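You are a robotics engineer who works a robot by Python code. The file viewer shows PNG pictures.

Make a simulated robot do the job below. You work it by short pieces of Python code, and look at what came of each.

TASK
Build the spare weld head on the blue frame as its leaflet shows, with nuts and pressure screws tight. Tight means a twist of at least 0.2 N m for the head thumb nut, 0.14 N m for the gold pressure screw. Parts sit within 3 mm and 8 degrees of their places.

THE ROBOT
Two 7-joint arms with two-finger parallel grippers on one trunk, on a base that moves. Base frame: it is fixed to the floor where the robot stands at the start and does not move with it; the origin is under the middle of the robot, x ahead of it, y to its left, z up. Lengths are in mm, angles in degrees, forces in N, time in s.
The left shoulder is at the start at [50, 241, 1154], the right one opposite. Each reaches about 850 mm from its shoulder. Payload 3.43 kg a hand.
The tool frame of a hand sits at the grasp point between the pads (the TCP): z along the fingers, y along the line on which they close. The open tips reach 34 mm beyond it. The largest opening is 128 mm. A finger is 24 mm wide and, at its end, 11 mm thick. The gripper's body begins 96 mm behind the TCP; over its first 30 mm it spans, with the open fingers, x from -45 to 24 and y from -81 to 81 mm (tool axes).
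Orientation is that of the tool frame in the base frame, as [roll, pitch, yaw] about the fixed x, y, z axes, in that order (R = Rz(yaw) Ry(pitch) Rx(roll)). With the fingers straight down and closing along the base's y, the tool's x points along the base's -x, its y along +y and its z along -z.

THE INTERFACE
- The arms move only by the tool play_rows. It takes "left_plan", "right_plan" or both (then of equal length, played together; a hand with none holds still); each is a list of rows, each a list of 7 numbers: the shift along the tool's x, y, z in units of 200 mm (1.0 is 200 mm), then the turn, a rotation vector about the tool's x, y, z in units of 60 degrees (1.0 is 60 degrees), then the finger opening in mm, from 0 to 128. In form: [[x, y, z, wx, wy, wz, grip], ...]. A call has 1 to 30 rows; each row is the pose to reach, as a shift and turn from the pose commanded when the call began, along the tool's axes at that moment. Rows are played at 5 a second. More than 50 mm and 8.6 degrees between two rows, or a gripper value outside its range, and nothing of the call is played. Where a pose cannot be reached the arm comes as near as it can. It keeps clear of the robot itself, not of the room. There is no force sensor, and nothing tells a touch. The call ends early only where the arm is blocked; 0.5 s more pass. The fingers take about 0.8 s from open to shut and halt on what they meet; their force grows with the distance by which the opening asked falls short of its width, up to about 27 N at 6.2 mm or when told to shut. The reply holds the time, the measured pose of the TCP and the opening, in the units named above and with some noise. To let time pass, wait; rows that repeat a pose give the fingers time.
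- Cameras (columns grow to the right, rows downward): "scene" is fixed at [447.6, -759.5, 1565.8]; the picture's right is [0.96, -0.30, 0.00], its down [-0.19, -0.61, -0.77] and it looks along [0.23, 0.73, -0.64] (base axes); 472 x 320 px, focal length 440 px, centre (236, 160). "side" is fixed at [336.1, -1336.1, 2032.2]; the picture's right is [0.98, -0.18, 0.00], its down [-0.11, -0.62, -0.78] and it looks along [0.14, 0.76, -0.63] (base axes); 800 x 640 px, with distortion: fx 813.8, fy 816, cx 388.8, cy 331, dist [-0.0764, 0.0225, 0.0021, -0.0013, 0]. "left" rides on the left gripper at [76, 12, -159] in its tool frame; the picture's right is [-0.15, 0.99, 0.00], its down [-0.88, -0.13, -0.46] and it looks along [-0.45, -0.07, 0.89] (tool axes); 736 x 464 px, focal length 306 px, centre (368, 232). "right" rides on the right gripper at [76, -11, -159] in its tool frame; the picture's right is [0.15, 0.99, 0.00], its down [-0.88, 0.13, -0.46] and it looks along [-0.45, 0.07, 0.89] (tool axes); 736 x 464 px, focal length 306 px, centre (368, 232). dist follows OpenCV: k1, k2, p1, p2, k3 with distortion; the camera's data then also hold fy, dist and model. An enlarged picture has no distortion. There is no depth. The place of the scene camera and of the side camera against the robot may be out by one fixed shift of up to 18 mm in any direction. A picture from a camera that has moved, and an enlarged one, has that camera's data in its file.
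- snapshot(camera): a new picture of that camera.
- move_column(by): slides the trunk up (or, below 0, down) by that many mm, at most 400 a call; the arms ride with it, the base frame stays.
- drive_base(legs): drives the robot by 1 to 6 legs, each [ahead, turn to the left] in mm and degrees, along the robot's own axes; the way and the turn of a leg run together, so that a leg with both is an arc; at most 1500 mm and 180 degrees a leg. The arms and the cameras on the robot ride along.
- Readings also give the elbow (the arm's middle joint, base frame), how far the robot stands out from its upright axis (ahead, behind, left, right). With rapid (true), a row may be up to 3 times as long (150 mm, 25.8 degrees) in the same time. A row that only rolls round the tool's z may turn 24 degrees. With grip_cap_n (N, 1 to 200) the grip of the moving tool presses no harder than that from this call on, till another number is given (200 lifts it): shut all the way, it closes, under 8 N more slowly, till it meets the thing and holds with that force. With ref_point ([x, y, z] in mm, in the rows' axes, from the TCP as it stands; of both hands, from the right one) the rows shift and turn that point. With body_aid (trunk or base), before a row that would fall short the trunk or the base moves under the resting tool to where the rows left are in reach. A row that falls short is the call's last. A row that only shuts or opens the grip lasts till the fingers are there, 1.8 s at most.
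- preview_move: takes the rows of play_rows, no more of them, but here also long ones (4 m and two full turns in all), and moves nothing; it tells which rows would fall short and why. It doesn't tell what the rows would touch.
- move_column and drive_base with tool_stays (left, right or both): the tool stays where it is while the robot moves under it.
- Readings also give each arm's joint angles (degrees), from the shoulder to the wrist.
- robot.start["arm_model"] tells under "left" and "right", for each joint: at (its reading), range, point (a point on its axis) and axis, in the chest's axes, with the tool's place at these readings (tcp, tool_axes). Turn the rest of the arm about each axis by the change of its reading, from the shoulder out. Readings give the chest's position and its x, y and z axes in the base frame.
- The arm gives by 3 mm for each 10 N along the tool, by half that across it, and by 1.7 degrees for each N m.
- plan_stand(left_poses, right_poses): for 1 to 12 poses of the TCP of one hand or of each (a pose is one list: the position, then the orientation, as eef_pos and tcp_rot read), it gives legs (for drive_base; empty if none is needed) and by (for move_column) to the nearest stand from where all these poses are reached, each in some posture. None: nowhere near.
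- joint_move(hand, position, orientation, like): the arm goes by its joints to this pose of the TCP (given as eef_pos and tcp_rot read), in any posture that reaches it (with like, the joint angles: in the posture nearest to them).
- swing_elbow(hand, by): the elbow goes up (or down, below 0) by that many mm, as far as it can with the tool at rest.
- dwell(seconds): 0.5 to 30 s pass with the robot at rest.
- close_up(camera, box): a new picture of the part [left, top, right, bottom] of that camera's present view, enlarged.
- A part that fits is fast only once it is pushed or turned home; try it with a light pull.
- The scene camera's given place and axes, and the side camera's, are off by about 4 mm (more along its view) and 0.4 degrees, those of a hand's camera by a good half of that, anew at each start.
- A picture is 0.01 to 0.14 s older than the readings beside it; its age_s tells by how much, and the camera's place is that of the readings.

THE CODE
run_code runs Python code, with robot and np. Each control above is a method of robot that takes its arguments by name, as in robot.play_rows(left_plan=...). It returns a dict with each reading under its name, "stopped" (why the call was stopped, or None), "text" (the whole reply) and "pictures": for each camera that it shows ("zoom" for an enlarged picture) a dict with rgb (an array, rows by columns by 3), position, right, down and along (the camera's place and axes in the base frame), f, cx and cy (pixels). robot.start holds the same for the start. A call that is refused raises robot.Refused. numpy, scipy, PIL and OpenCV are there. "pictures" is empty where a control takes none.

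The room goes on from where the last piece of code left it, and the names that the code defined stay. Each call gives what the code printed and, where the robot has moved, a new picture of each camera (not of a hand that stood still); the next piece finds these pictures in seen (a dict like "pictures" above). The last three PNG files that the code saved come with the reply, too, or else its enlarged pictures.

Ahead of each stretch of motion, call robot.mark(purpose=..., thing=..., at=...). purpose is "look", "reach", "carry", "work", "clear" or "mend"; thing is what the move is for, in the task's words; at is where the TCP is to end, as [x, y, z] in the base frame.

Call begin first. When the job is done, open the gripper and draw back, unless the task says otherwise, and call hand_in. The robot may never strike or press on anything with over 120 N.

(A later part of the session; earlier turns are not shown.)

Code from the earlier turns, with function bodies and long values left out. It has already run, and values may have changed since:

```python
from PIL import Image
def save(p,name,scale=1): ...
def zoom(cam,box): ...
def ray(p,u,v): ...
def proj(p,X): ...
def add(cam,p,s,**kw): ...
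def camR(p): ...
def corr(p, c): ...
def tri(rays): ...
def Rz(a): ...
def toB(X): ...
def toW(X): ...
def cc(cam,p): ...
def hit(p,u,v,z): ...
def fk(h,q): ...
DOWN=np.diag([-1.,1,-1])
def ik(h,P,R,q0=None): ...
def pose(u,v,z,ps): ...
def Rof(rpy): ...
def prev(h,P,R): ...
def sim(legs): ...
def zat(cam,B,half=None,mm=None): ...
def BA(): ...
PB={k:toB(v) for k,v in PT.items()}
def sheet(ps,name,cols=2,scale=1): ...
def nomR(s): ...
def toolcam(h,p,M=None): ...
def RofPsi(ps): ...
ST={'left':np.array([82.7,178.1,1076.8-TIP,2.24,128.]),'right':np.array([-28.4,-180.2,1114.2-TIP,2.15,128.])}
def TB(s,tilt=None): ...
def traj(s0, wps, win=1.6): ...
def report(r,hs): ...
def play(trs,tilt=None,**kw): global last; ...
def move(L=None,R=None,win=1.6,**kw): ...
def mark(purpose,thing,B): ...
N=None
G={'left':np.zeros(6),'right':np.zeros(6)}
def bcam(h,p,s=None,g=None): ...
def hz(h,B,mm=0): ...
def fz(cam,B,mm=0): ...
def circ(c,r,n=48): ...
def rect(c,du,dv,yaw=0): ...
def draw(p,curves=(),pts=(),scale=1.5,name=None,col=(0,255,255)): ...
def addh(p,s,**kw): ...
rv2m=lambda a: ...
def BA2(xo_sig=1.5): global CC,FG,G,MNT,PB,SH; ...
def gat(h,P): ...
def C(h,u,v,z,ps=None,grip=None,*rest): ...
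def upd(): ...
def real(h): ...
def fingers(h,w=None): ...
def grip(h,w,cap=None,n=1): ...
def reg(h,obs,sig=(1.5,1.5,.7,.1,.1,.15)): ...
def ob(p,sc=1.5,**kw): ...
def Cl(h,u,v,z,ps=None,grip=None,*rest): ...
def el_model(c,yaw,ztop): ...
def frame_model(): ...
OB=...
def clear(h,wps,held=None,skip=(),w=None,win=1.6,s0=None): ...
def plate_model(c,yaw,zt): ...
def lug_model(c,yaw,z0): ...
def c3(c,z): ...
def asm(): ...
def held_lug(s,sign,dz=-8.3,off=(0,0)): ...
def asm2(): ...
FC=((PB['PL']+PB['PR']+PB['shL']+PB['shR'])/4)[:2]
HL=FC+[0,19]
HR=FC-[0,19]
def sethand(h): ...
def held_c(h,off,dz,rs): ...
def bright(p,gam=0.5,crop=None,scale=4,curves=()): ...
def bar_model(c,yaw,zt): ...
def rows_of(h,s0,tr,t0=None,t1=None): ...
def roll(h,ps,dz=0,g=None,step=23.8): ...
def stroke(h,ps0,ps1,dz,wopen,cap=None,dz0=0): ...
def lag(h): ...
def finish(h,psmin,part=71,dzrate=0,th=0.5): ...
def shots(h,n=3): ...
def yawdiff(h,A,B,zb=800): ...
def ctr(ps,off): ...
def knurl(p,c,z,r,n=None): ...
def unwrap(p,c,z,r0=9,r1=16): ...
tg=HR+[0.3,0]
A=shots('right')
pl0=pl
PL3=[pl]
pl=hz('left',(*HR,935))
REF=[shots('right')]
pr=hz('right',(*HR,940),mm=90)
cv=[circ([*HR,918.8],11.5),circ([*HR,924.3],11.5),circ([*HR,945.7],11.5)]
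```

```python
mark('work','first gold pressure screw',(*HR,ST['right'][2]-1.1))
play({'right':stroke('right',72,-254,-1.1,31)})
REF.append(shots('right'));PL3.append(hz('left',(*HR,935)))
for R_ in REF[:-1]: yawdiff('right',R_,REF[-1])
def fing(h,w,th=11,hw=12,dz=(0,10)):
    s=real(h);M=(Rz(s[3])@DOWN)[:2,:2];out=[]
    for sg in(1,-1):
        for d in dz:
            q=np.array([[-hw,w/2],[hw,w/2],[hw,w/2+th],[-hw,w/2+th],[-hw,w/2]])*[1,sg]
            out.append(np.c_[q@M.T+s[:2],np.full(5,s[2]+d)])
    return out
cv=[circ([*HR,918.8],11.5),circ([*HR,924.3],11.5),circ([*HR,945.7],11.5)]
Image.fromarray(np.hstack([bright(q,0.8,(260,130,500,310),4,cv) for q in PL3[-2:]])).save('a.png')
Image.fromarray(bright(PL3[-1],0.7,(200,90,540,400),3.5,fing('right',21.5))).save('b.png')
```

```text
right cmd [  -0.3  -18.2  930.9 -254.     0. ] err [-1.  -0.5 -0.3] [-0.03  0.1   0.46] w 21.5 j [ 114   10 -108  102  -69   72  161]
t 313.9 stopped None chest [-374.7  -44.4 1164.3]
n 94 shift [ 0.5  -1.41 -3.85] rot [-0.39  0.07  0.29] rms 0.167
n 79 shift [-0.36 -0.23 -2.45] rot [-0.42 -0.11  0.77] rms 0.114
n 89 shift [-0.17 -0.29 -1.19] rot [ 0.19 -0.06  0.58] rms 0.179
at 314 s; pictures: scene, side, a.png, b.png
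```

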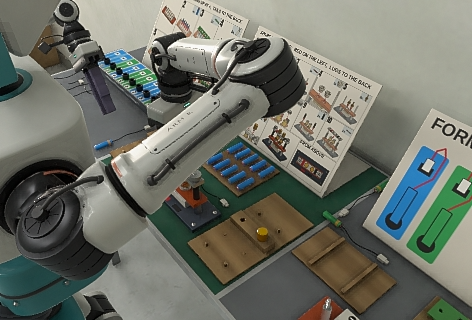

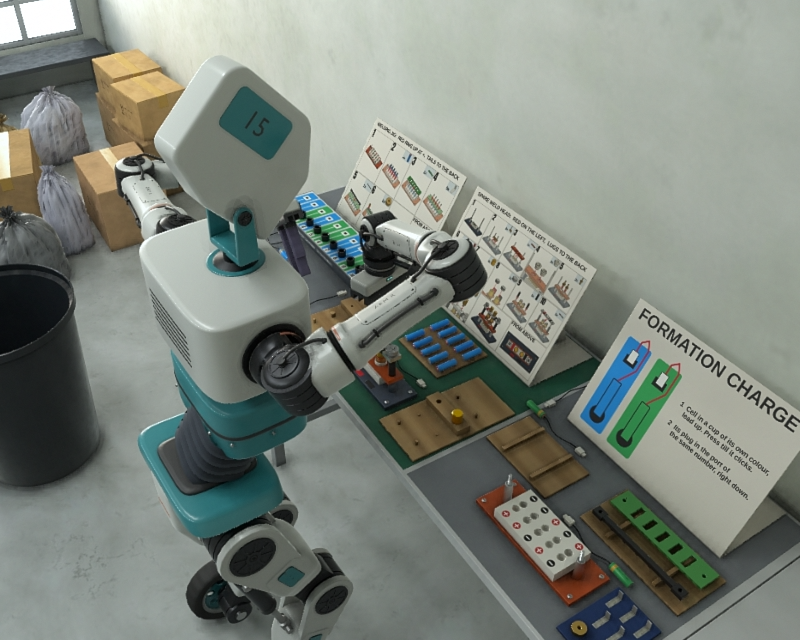

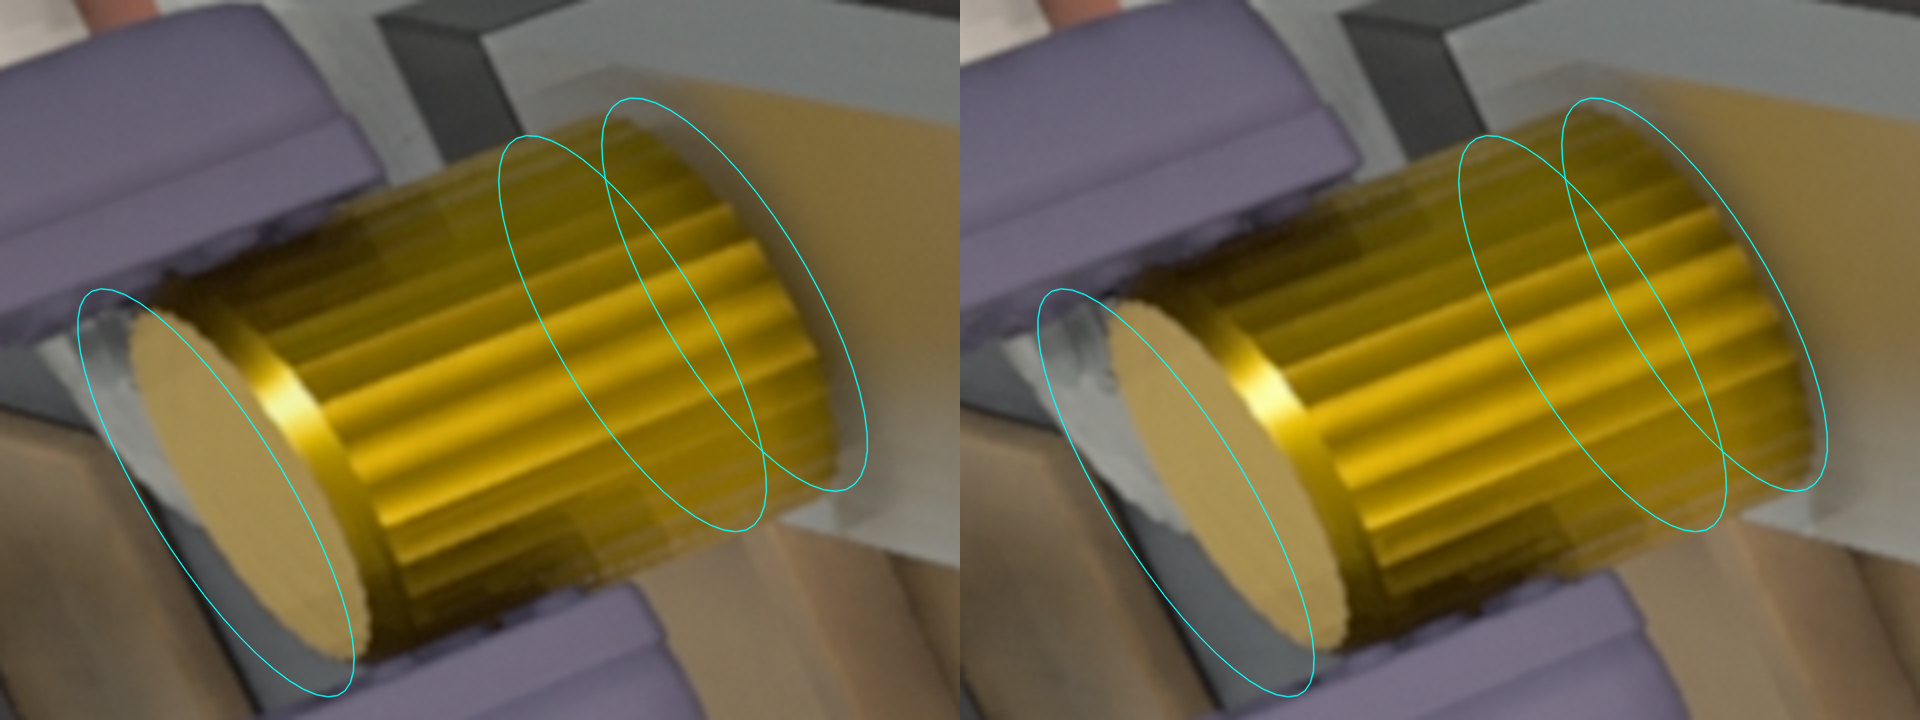

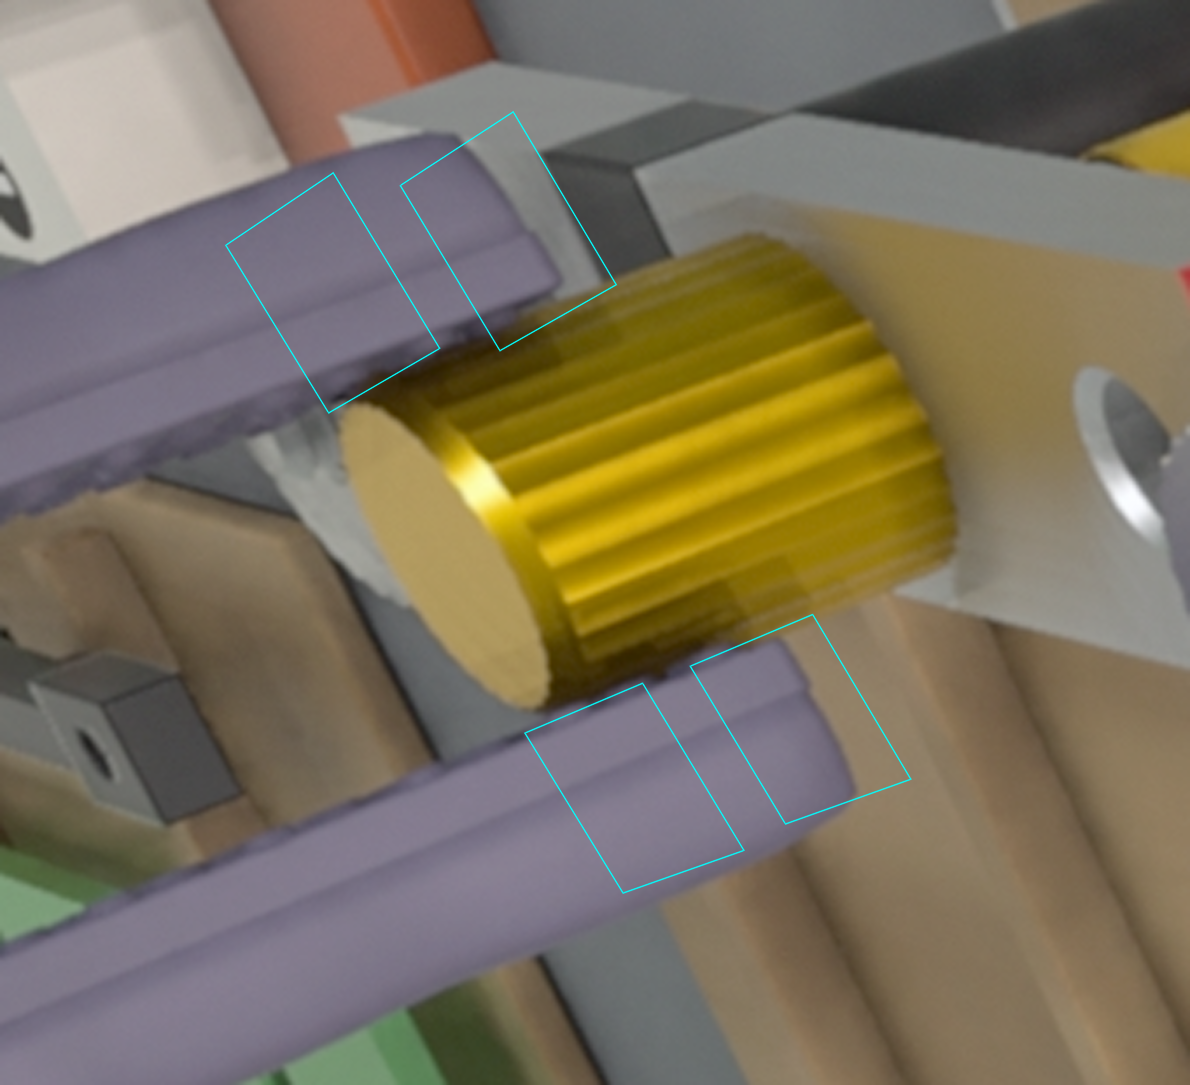

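```python
mark('clear','first gold pressure screw',(*HR,931))
grip('right',34)
x=yawdiff('right',REF[-1],shots('right'));print('N m',-x[5]/1.7)
OB['scR']=(*HR,11.5,942)
sb=PB['scB']
wp=[(N,N,953,-240,34,12),C('right',35,-100,955,-175,34,28),C('right',sb[0],sb[1],885,-112,34,28),C('right',sb[0],sb[1],854,-100,34,15)]
clear('right',wp)
```

```text
right cmd [  -0.3  -18.2  930.9 -254.    34. ] err [0.4 0.2 0.5] [-0.06  0.19  0.06] w 34.4 j [ 114   10 -108  102  -69   72  162]
t 314.6 stopped None chest [-374.6  -44.2 1164.3]
n 85 shift [0.79 0.75 0.12] rot [ 0.05 -0.   -0.56] rms 0.094
N m 0.32869995486554676
rows 21 near {'scB': 7.9, 'bar1': 12.0, 'bar2': 12.0, 'bar3': 12.0, 'bar4': 12.0, 'bar5': 12.0, 'bar6': 12.0, 'nutR': 14.3, 'scR': 5.3}
at 315 s; pictures: scene, right, side
```

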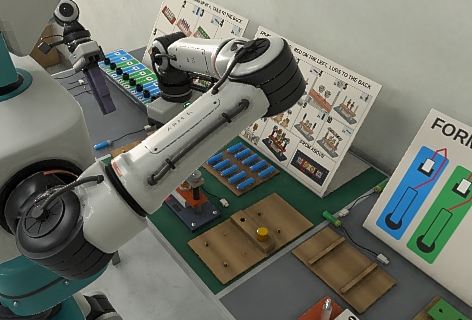

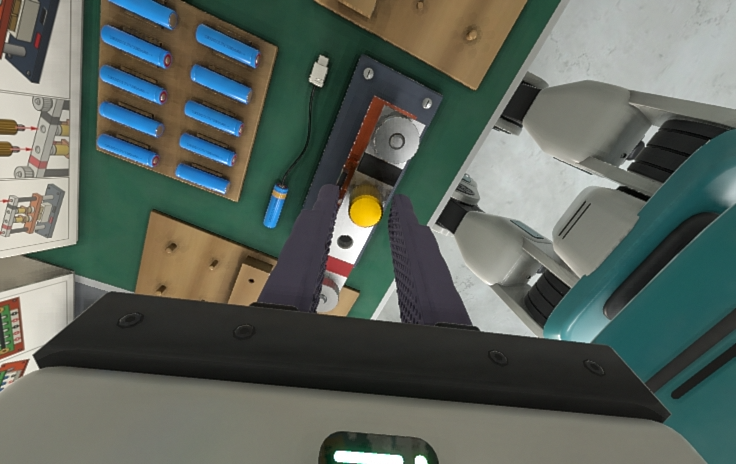

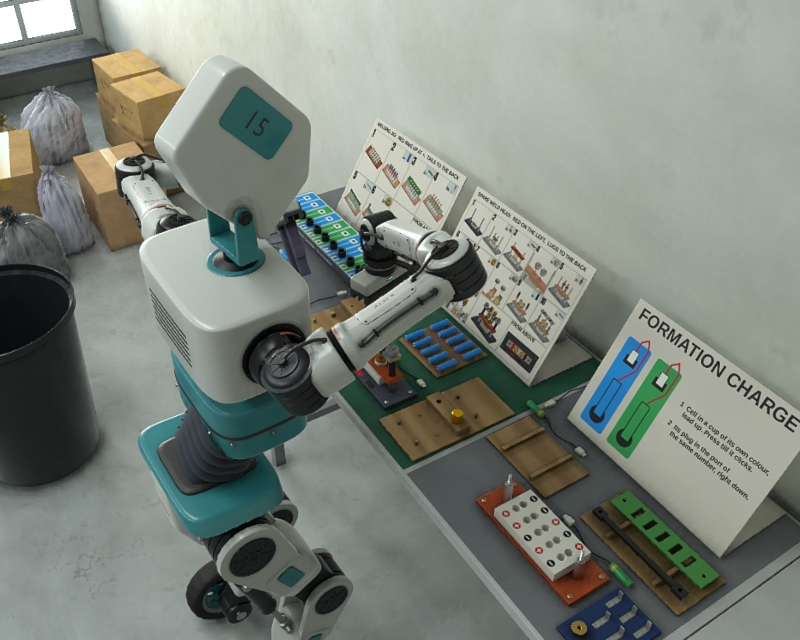

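```python
mark('reach','second gold pressure screw',(sb[0],sb[1],854))
move(R=wp);sethand('right')
pr=hz('right',sb,mm=90)
draw(pr,[circ(sb,10),circ(sb-[0,0,1.5],11.5),circ([*sb[:2],824],11.5)],scale=1.5,name='b.png')
PRscr=hz('left',(*HR,935));draw(PRscr,scale=1.5,name='a.png');
```

```text
right cmd [  59.8 -224.   853.9 -100.    34. ] err [-0.7  0.7 -0.9] [-0.08  0.12  0.13] w 34.4 j [  98   46 -107  110  -89   77  -14]
t 319.3 stopped None chest [-374.7  -44.1 1162.2]
at 319 s; pictures: scene, right, side, b.png, a.png
```

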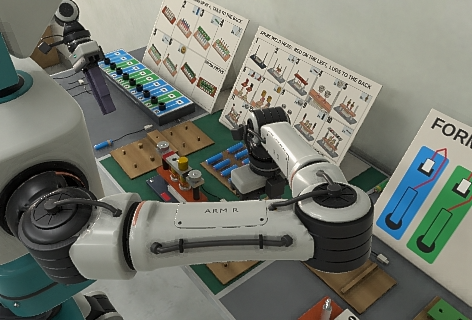

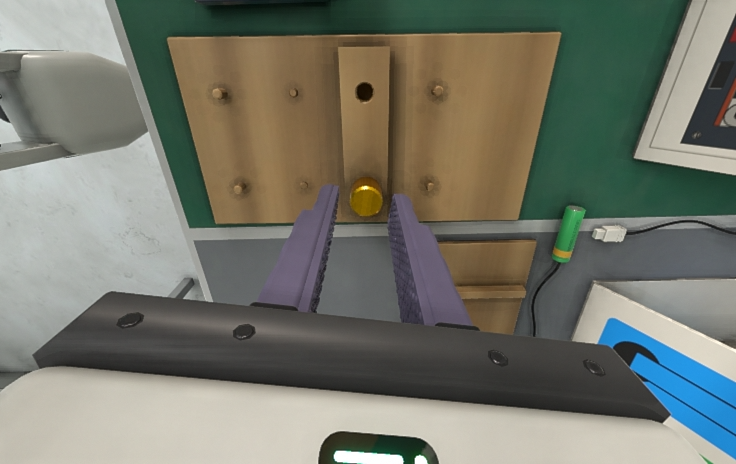

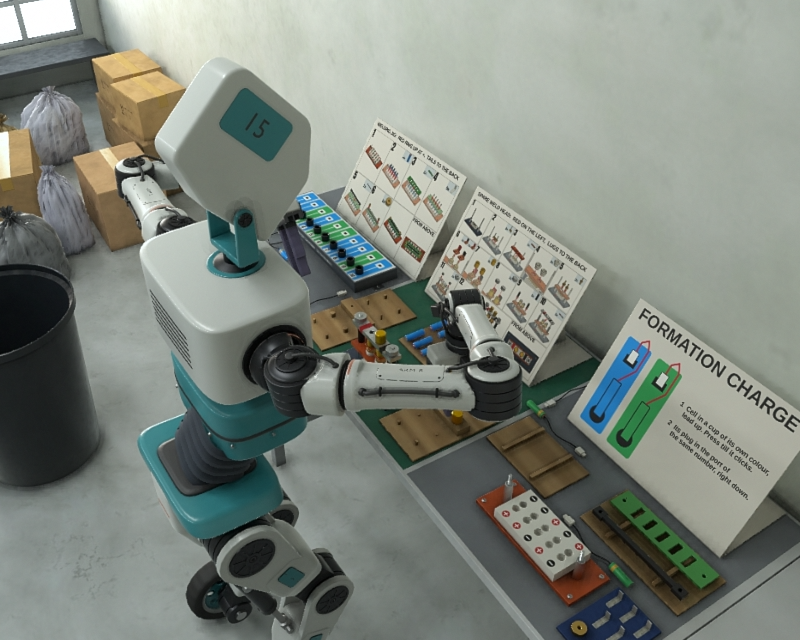

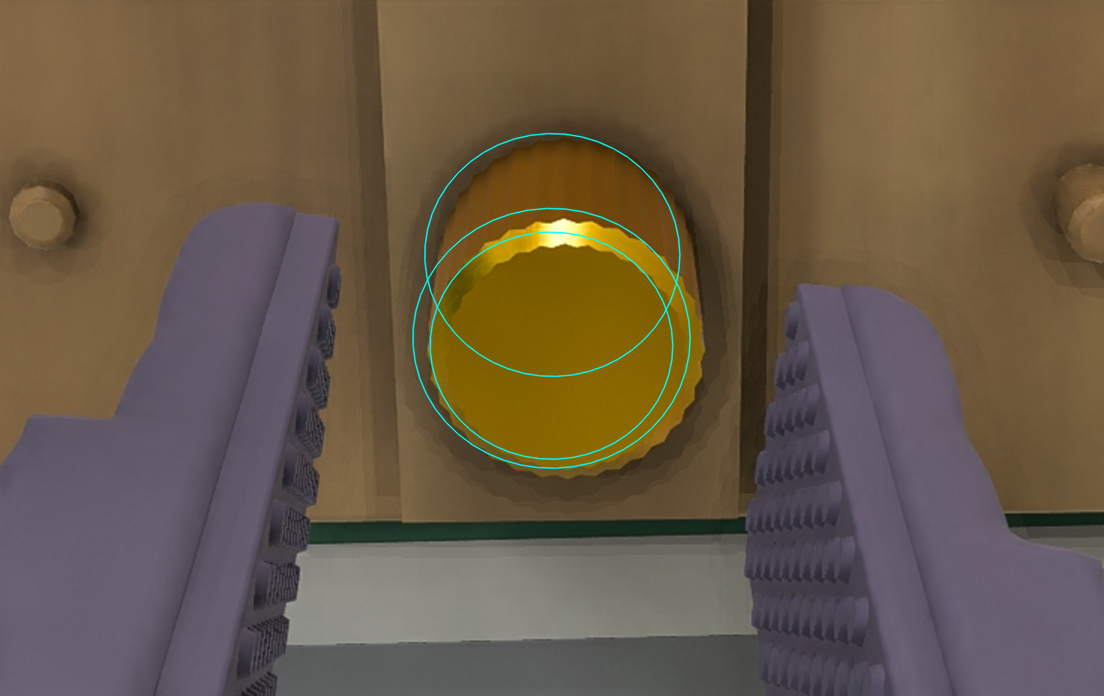

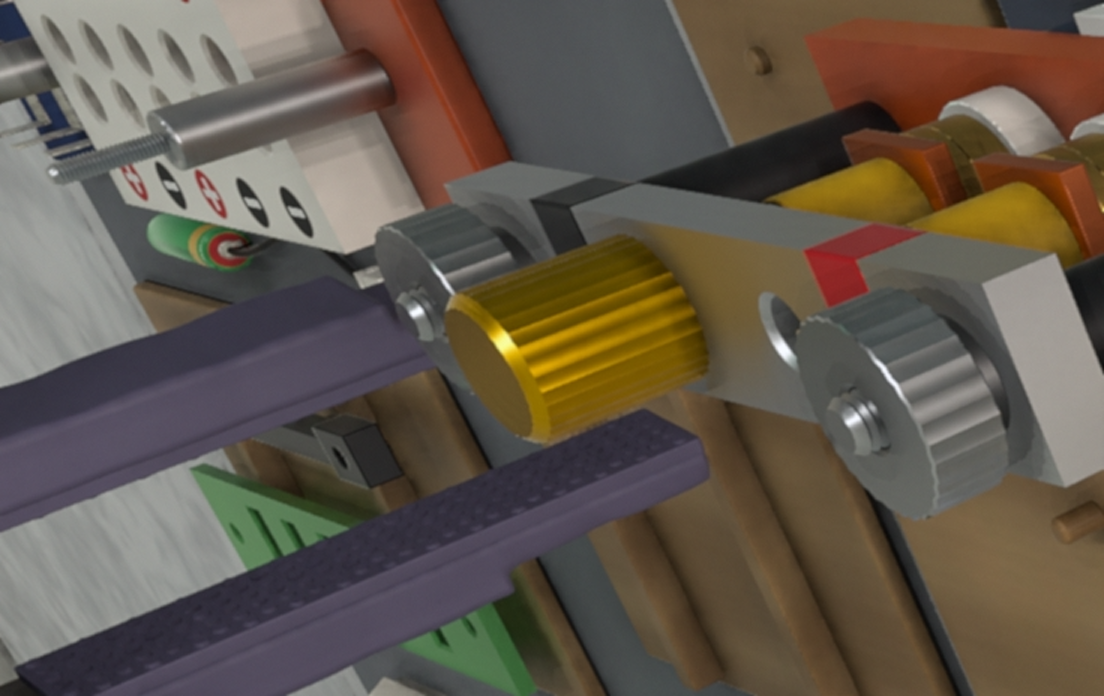

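```python
c=hit(pr,566/1.5,348.5/1.5,sb[2]-1.5);print(c-sb)
mark('reach','second gold pressure screw',(c[0],c[1],837.5))
move(R=[Cl('right',c[0],c[1],837.5,None,34,8)],win=1.2)
grip('right',0)
pr=hz('right',sb,mm=90)
draw(pr,held_c('right',(0,0),8.8,[10])+held_c('right',(0,0),7.3,[11.5])+held_c('right',(0,0),-13.5,[11.5]),scale=1.5,name='b.png');
```

```text
[ 1.18 -0.65 -1.5 ]
right cmd [  61.  -224.7  837.4 -100.    34. ] err [ 0.2 -0.2 -0.3] [-0.08  0.12  0.13] w 34.4 j [  96   45 -108  109  -90   76  -14]
t 320.2 stopped None chest [-374.7  -44.1 1162.1]
right cmd [  61.  -224.7  837.4 -100.     0. ] err [ 0.2 -0.  -0.4] [-0.08  0.12  0.13] w 21.4 j [  96   45 -108  109  -90   76  -14]
t 321.0 stopped None chest [-374.7  -44.1 1162.2]
at 321 s; pictures: scene, right, side, b.png
```

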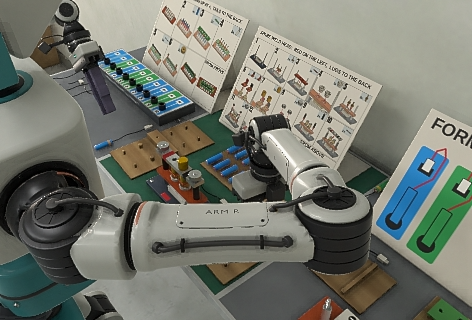

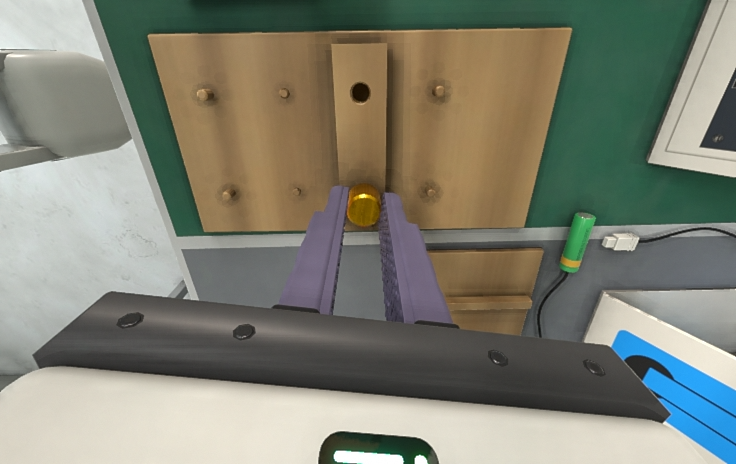

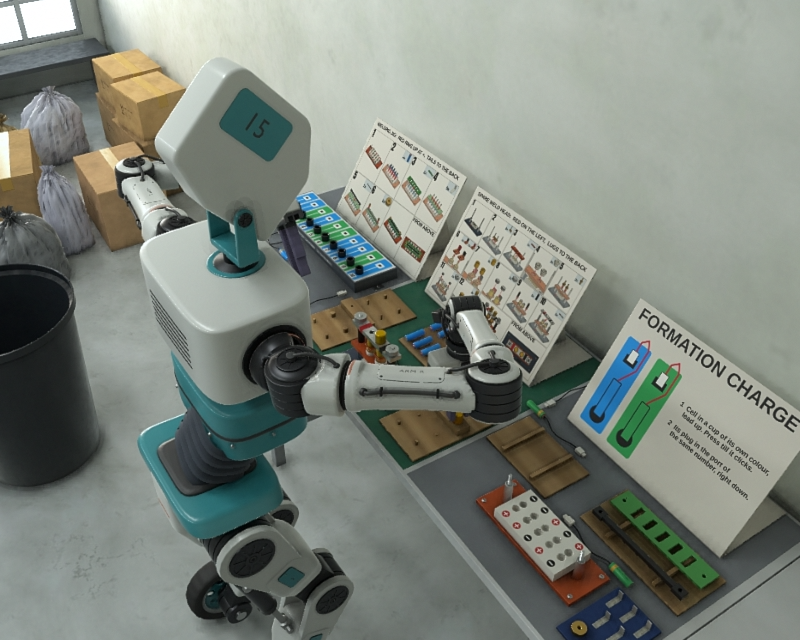

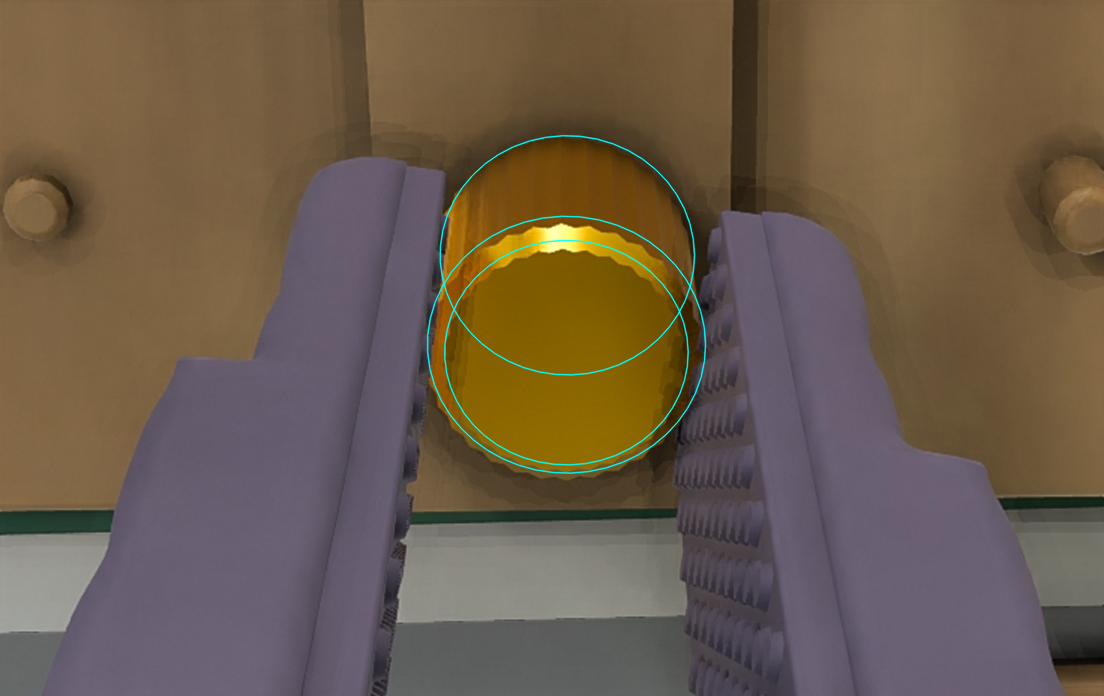

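```python
OB.pop('scB',None)
wp=[Cl('right',c[0],c[1],862,None,0,12),C('right',55,-120,940,-62,0,34),C('right',36,-10,968,-24,0,34),C('right',*HL,966,-8,0,18),C('right',*HL,951,-8,0,8)]
print(clear('right',wp,held=(11.5,24),w=22))
mark('carry','second gold pressure screw',(*HL,951))
move(R=wp);sethand('right')
pl=hz('left',(*HL,935)); pr=hz('right',(*HL,938),mm=110)
cv=held_c('right',(0,0),7.8,[11.5])+held_c('right',(0,0),-13.3,[11.5])+held_c('right',(0,0),-23.5,[5])
draw(pl,cv+bar_model(FC,0,918.8),scale=1.5,name='a.png');draw(pr,cv+bar_model(FC,0,918.8)+[circ([*HR,940.5],11.5)],scale=1.5,name='b.png');
```

```text
rows 18 near {'bar4': 8.0, 'bar5': 8.0, 'bar6': 8.0, 'bar7': 8.0, 'bar8': 8.0, 'bar9': 11.0, 'scR': 6.6}
{'bar4': 8.0, 'bar5': 8.0, 'bar6': 8.0, 'bar7': 8.0, 'bar8': 8.0, 'bar9': 11.0, 'scR': 6.6}
right cmd [ -0.7  19.8 950.9  -8.    0. ] err [ 0.8 -0.1  0.7] [ 0.11  0.09 -0.07] w 21.4 j [102   6 -92  95 -78  88 -80]
t 325.1 stopped None chest [-375.7  -43.8 1164.1]
at 325 s; pictures: scene, right, side, a.png, b.png
```

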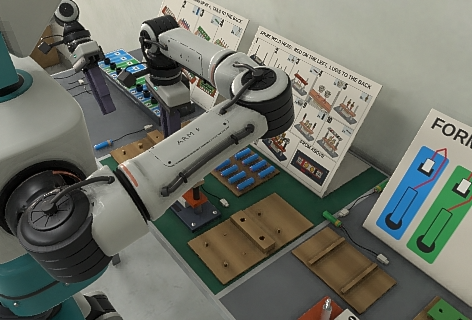

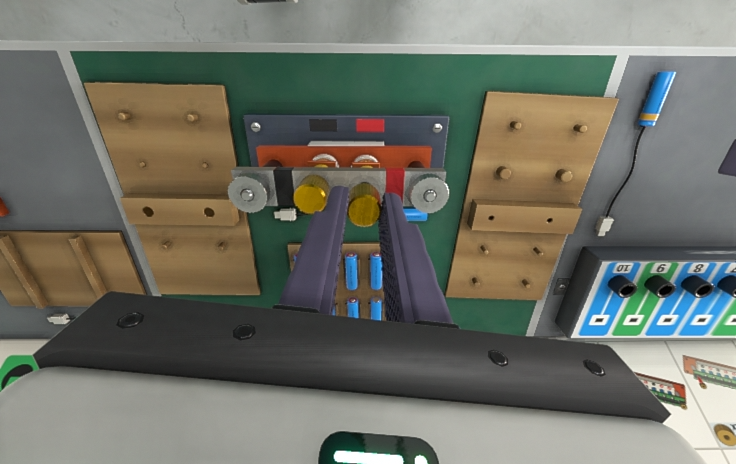

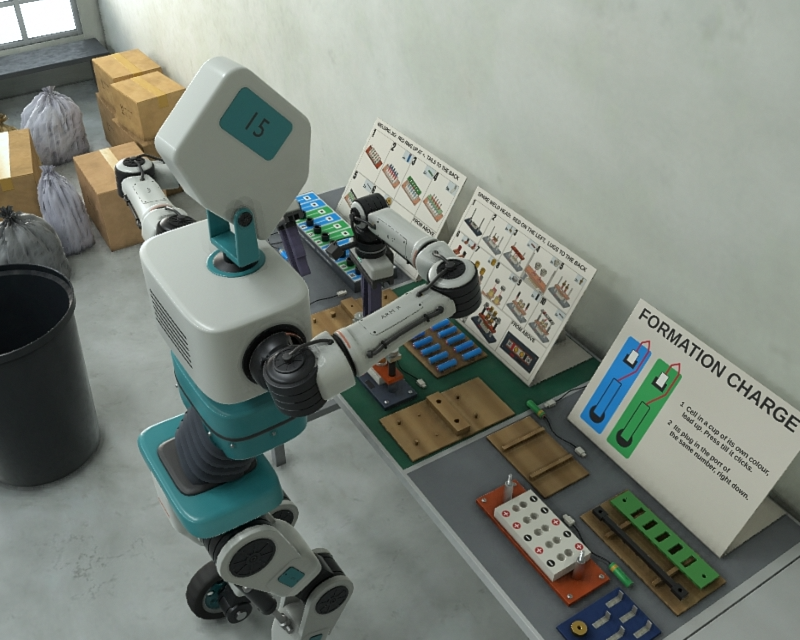

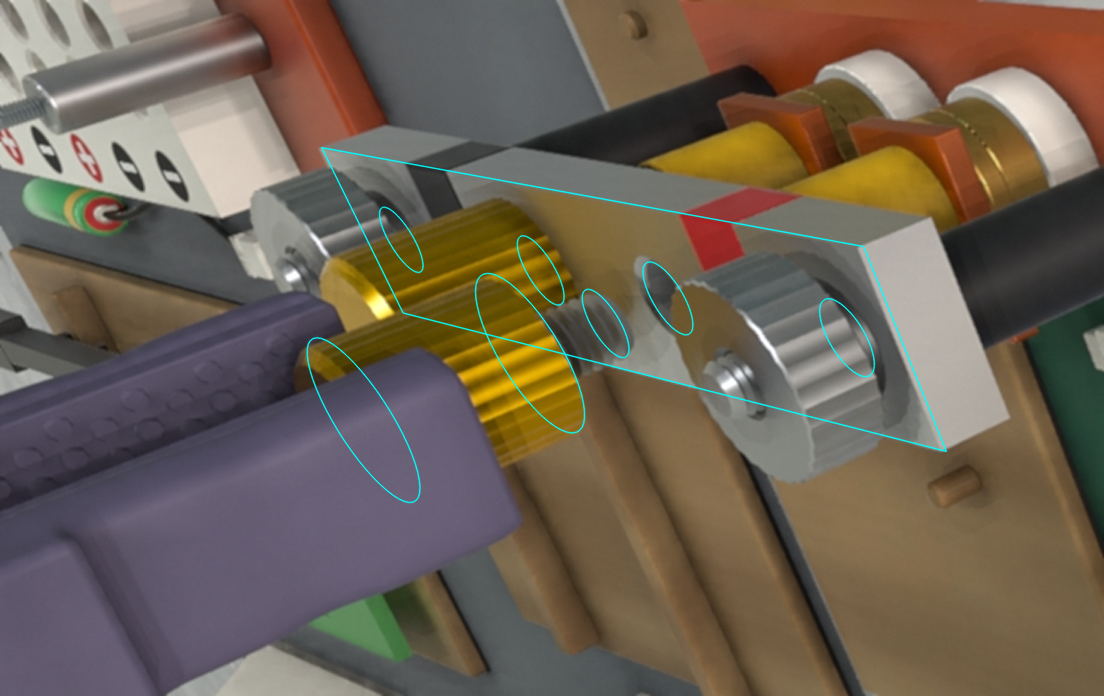

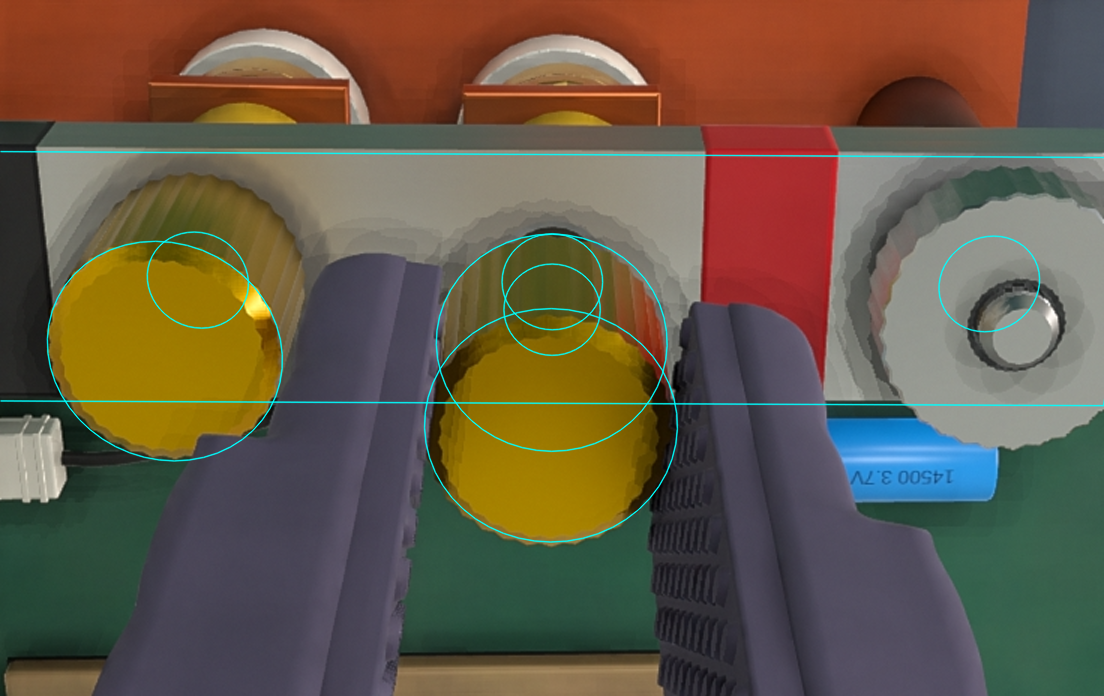

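```python
tg=HL+[-0.6,0]
mark('carry','second gold pressure screw',(*tg,936.2))
move(R=[Cl('right',*tg,945,None,None,5),Cl('right',*tg,936.2,None,None,3)],win=1.0)
pl=hz('left',(*HL,935)); pr=hz('right',(*HL,938),mm=110);PL4=[pl]
cv=[circ([*HL,924.3],11.5),circ([*HL,945.4],11.5)]
draw(pl,cv+bar_model(FC,0,918.8),scale=1.5,name='a.png');draw(pr,cv+bar_model(FC,0,918.8)+[circ([*HR,940.5],11.5)]+fing('right',21.4,dz=(3,)),scale=1.5,name='b.png');
```

```text
right cmd [ -1.3  19.8 936.1  -8.    0. ] err [0.6 1.1 1.2] [ 0.11  0.09 -0.07] w 21.4 j [101   5 -93  96 -79  87 -80]
t 326.4 stopped None chest [-375.9  -43.9 1164.1]
at 326 s; pictures: scene, right, side, a.png, b.png
```

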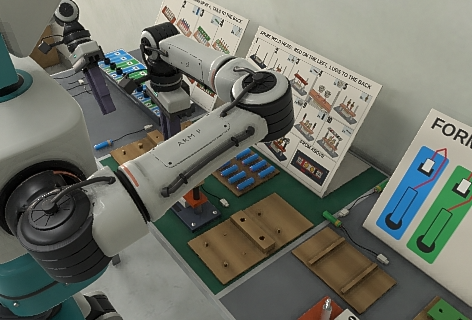

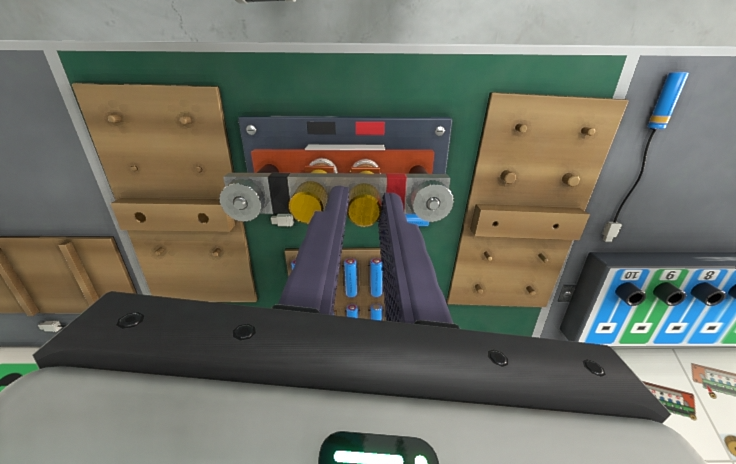

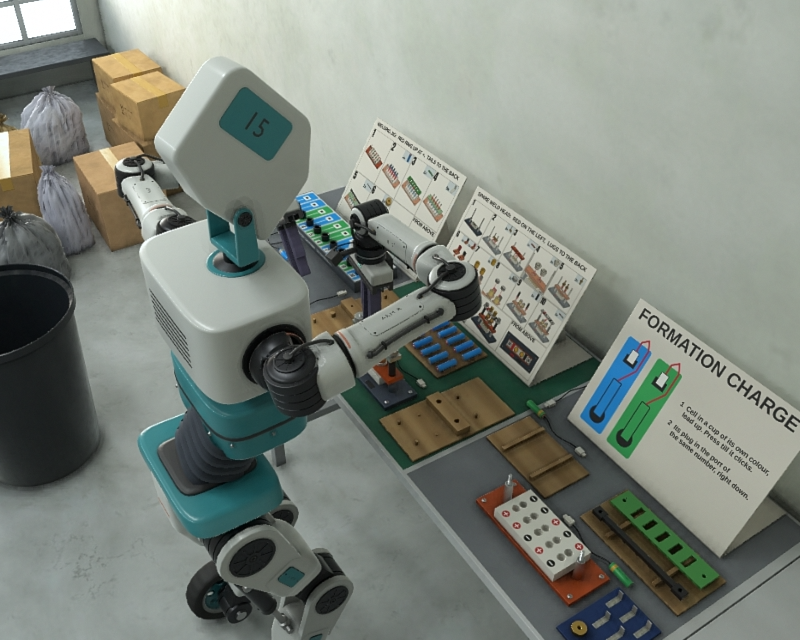

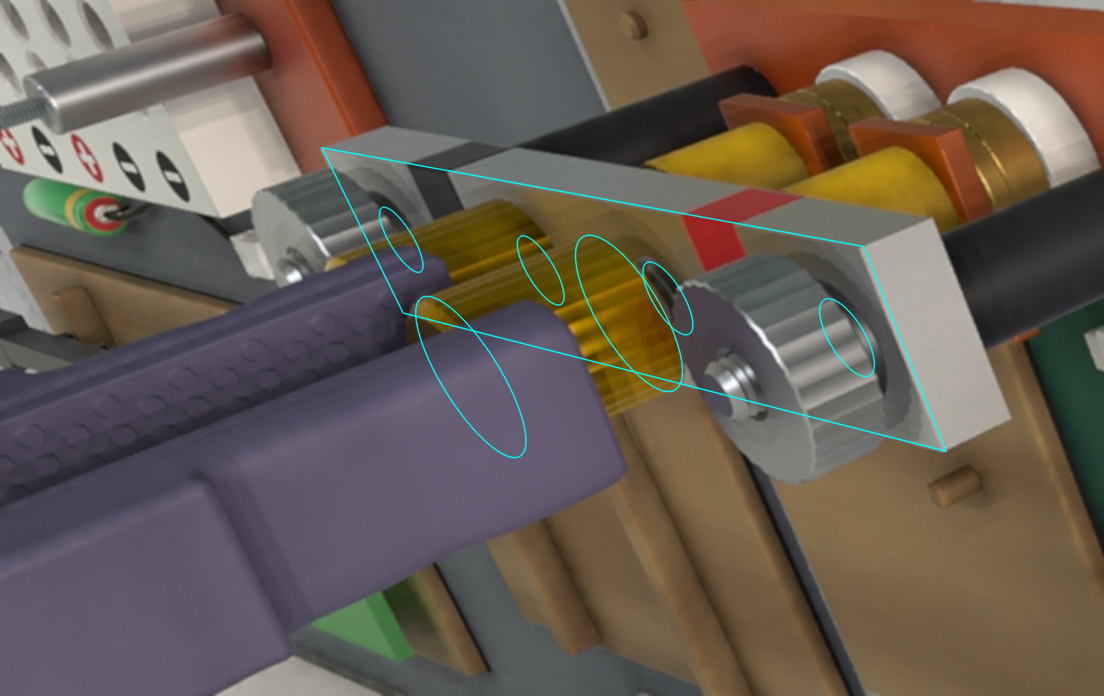

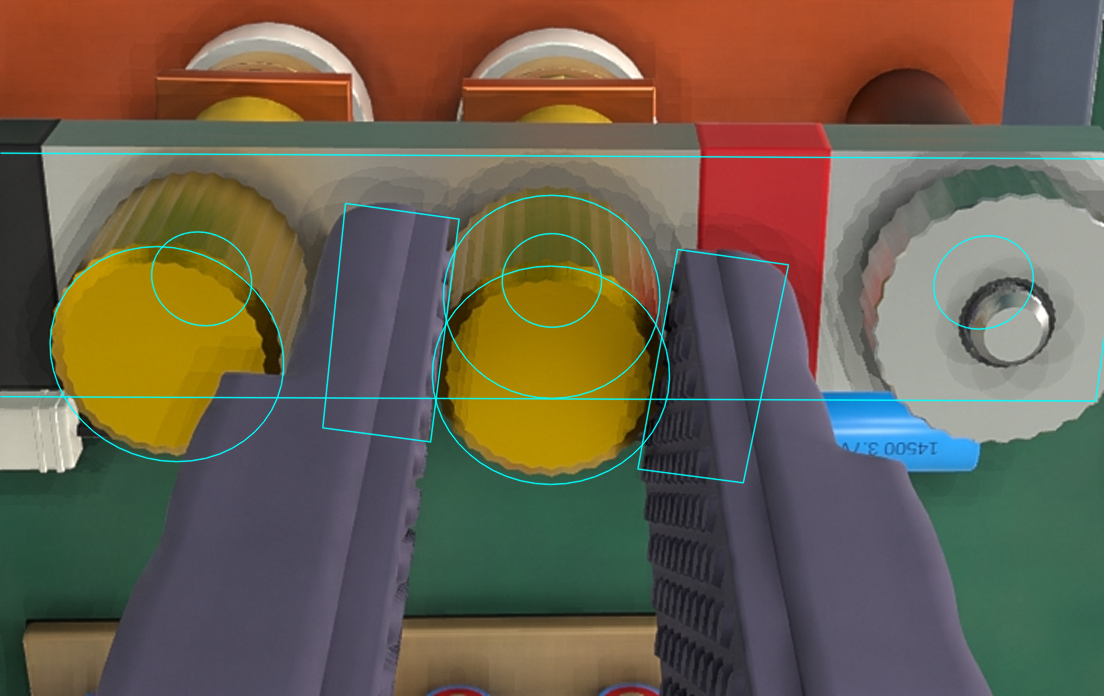

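```python
mark('work','second gold pressure screw',(*HL,935.8))
tr=roll('right',-254,-0.4);tr[:,0]+=np.linspace(0,0.5,len(tr))
play({'right':tr})
pl=hz('left',(*HL,935));PL4.append(pl);pr=hz('right',(*HL,938),mm=110);REF=[shots('right')]
cv=[circ([*HL,924.3],11.5),circ([*HL,945.4],11.5),circ([*HL,918.8],11.5)]
Image.fromarray(np.hstack([bright(q,0.8,(200,110,500,330),3.2,cv) for q in PL4[-2:]])).save('a.png')
draw(pr,held_c('right',(0,0),8.8,[10])+[circ([*HR,940.5],11.5)],scale=1.5,name='b.png');
```

```text
right cmd [  -0.8   19.8  935.7 -254.     0. ] err [ 1.2 -0.1  1.5] [ 0.   -0.   -0.24] w 21.4 j [ 121    0 -114   96  -58   66  158]
t 329.0 stopped None chest [-374.6  -44.3 1164. ]
at 329 s; pictures: scene, right, side, a.png, b.png
```

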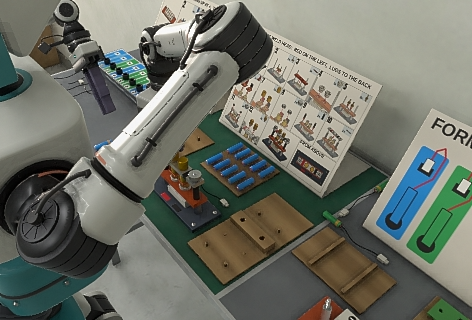

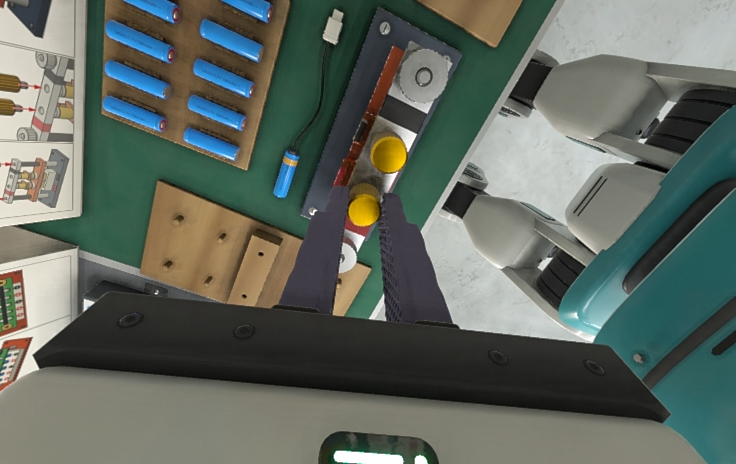

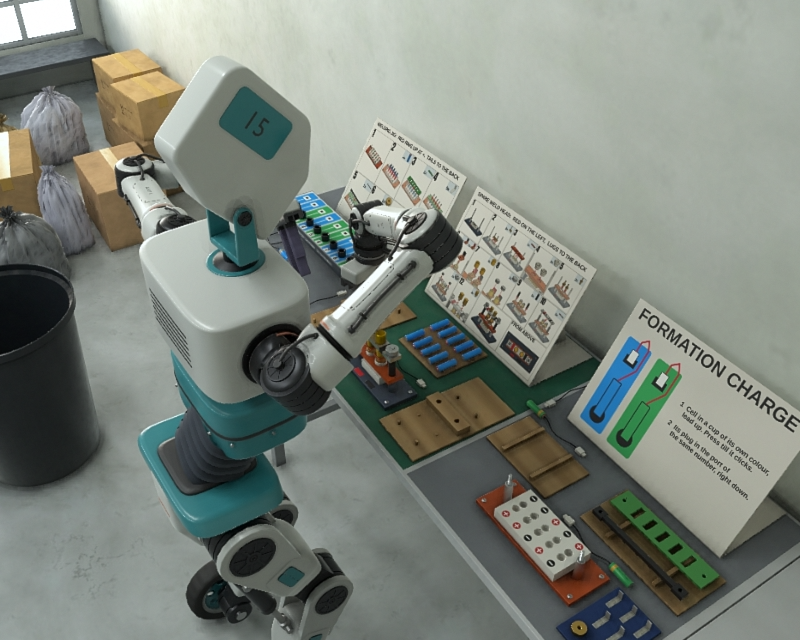

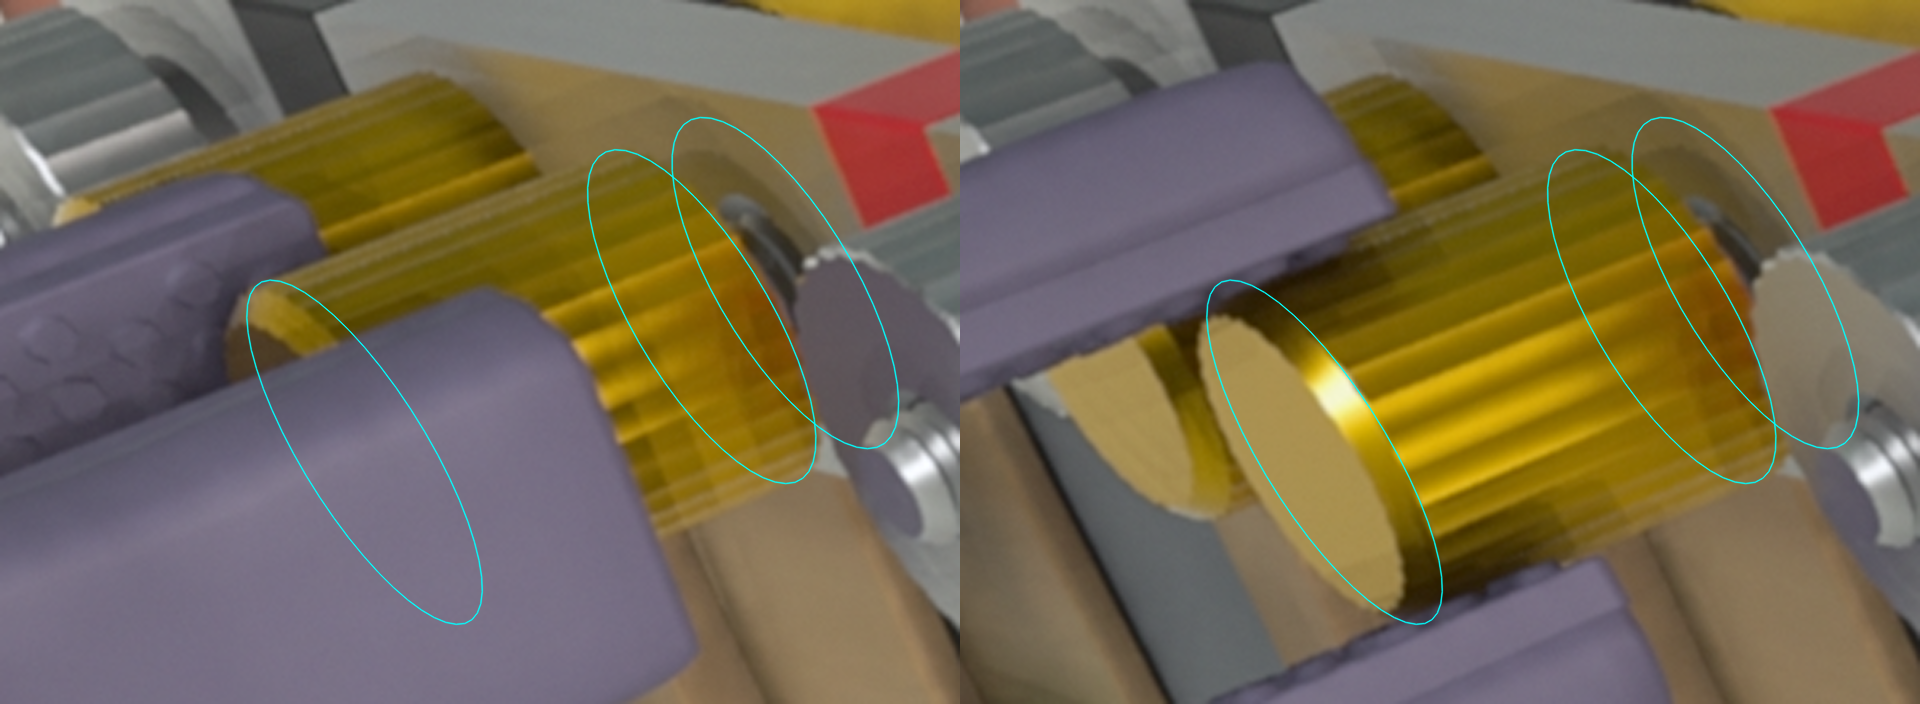

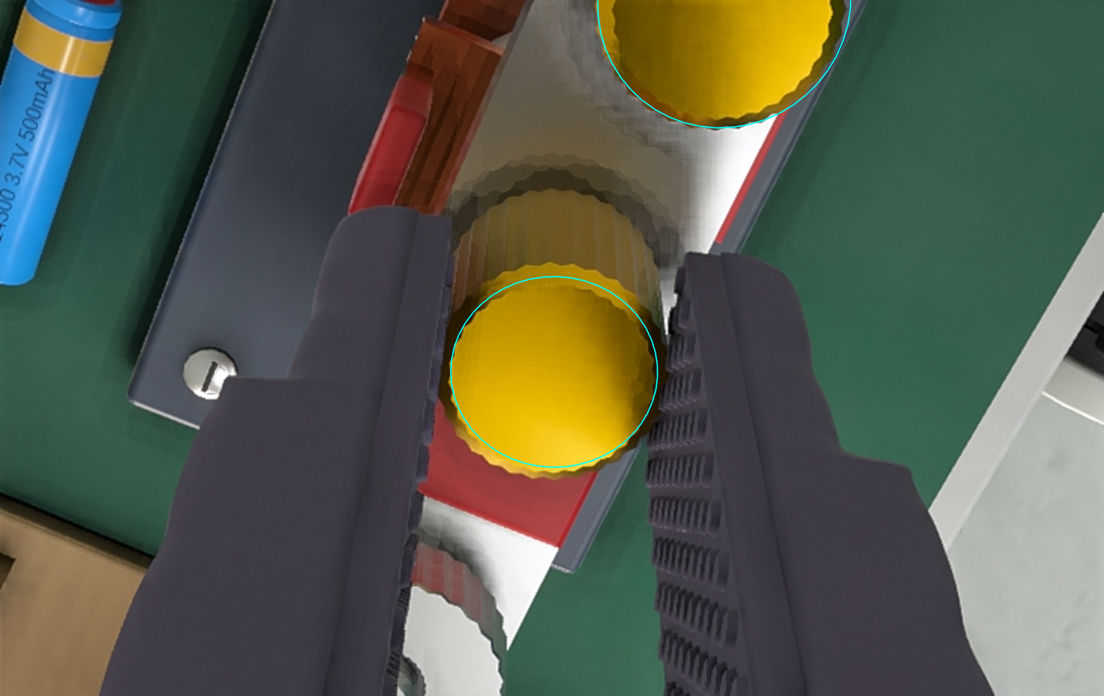

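```python
def back_over(h,ps0,z1,zl=945.5,w=29):
    s=ST[h].copy();rows=[np.r_[s[:4],w]]
    for f in(.6,1): rows.append(np.r_[s[:2],s[2]+(zl-s[2])*f,rows[-1][3]+8.3,w])
    a,b=rows[-1][3],ps0-16.6;n=int(np.ceil((b-a)/23.8))
    for i in range(1,n+1): rows.append(np.r_[s[:2],zl,a+(b-a)*i/n,w])
    for f in(.5,1): rows.append(np.r_[s[:2],zl+(z1-zl)*f,rows[-1][3]+8.3,w])
    return np.array(rows)
def chk(tr,w=None):
    t=np.linspace(0,len(tr)-1,12*len(tr));q=np.stack([np.interp(t,np.arange(len(tr)),tr[:,j]) for j in range(5)],1);q[:,:3]+=G['right'][:3]
    a=np.radians(q[:,3]);ww=np.maximum(q[:,4],21.4)/2;o={}
    for k in('scR','nutL'):
        u,v,r,zt=OB[k];du,dv=u-q[:,0],v-q[:,1];x=-(du*np.cos(a)+dv*np.sin(a));y=np.abs(-du*np.sin(a)+dv*np.cos(a))
        dx=np.maximum(np.abs(x)-12,0);dy=np.maximum(np.maximum(ww-y,y-ww-11),0)
        o[k]=round(float(np.maximum(np.hypot(dx,dy)-r,q[:,2]-zt).min()),1)
    return o
def cycle(z1,dz,ps1=-254):
    mark('work','second gold pressure screw',(*HL,z1+dz))
    tr=back_over('right',72,z1);print(chk(np.vstack([ST['right'],tr])))
    play({'right':tr})
    tr=np.vstack([np.r_[ST['right'][:4],0],roll('right',ps1,dz,0)]);print(chk(tr))
    play({'right':tr})
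    PL4.append(hz('left',(*HL,935)));REF.append(shots('right'));yawdiff('right',REF[0],REF[-1])
cycle(936.4,-1.2)
pr=hz('right',(*HL,938),mm=110)
Image.fromarray(np.hstack([bright(q,0.8,(200,110,500,330),3.2,cv) for q in PL4[-2:]])).save('a.png')
draw(pr,held_c('right',(0,0),8.8,[10])+[circ([*HR,940.5],11.5)],scale=1.5,name='b.png');
```

```text
{'scR': 3.6, 'nutL': 12.9}
right cmd [ -0.8  19.8 936.4  72.   29. ] err [ 0.8 -0.2 -0.3] [0.19 0.25 0.06] w 29.2 j [  96    6  -90   96  -83   90 -160]
t 333.5 stopped None chest [-374.6  -44.3 1166.8]
{'scR': 1.7, 'nutL': 8.2}
right cmd [  -0.8   19.8  935.2 -254.     0. ] err [-0.7 -1.  -0.5] [0.07 0.12 0.16] w 21.6 j [ 117    2 -111   96  -63   69  160]
t 337.8 stopped None chest [-374.5  -43.7 1165.5]
n 91 shift [ 0.    0.07 -1.81] rot [0.16 0.02 0.32] rms 0.071
at 338 s; pictures: scene, side, a.png, b.png
```

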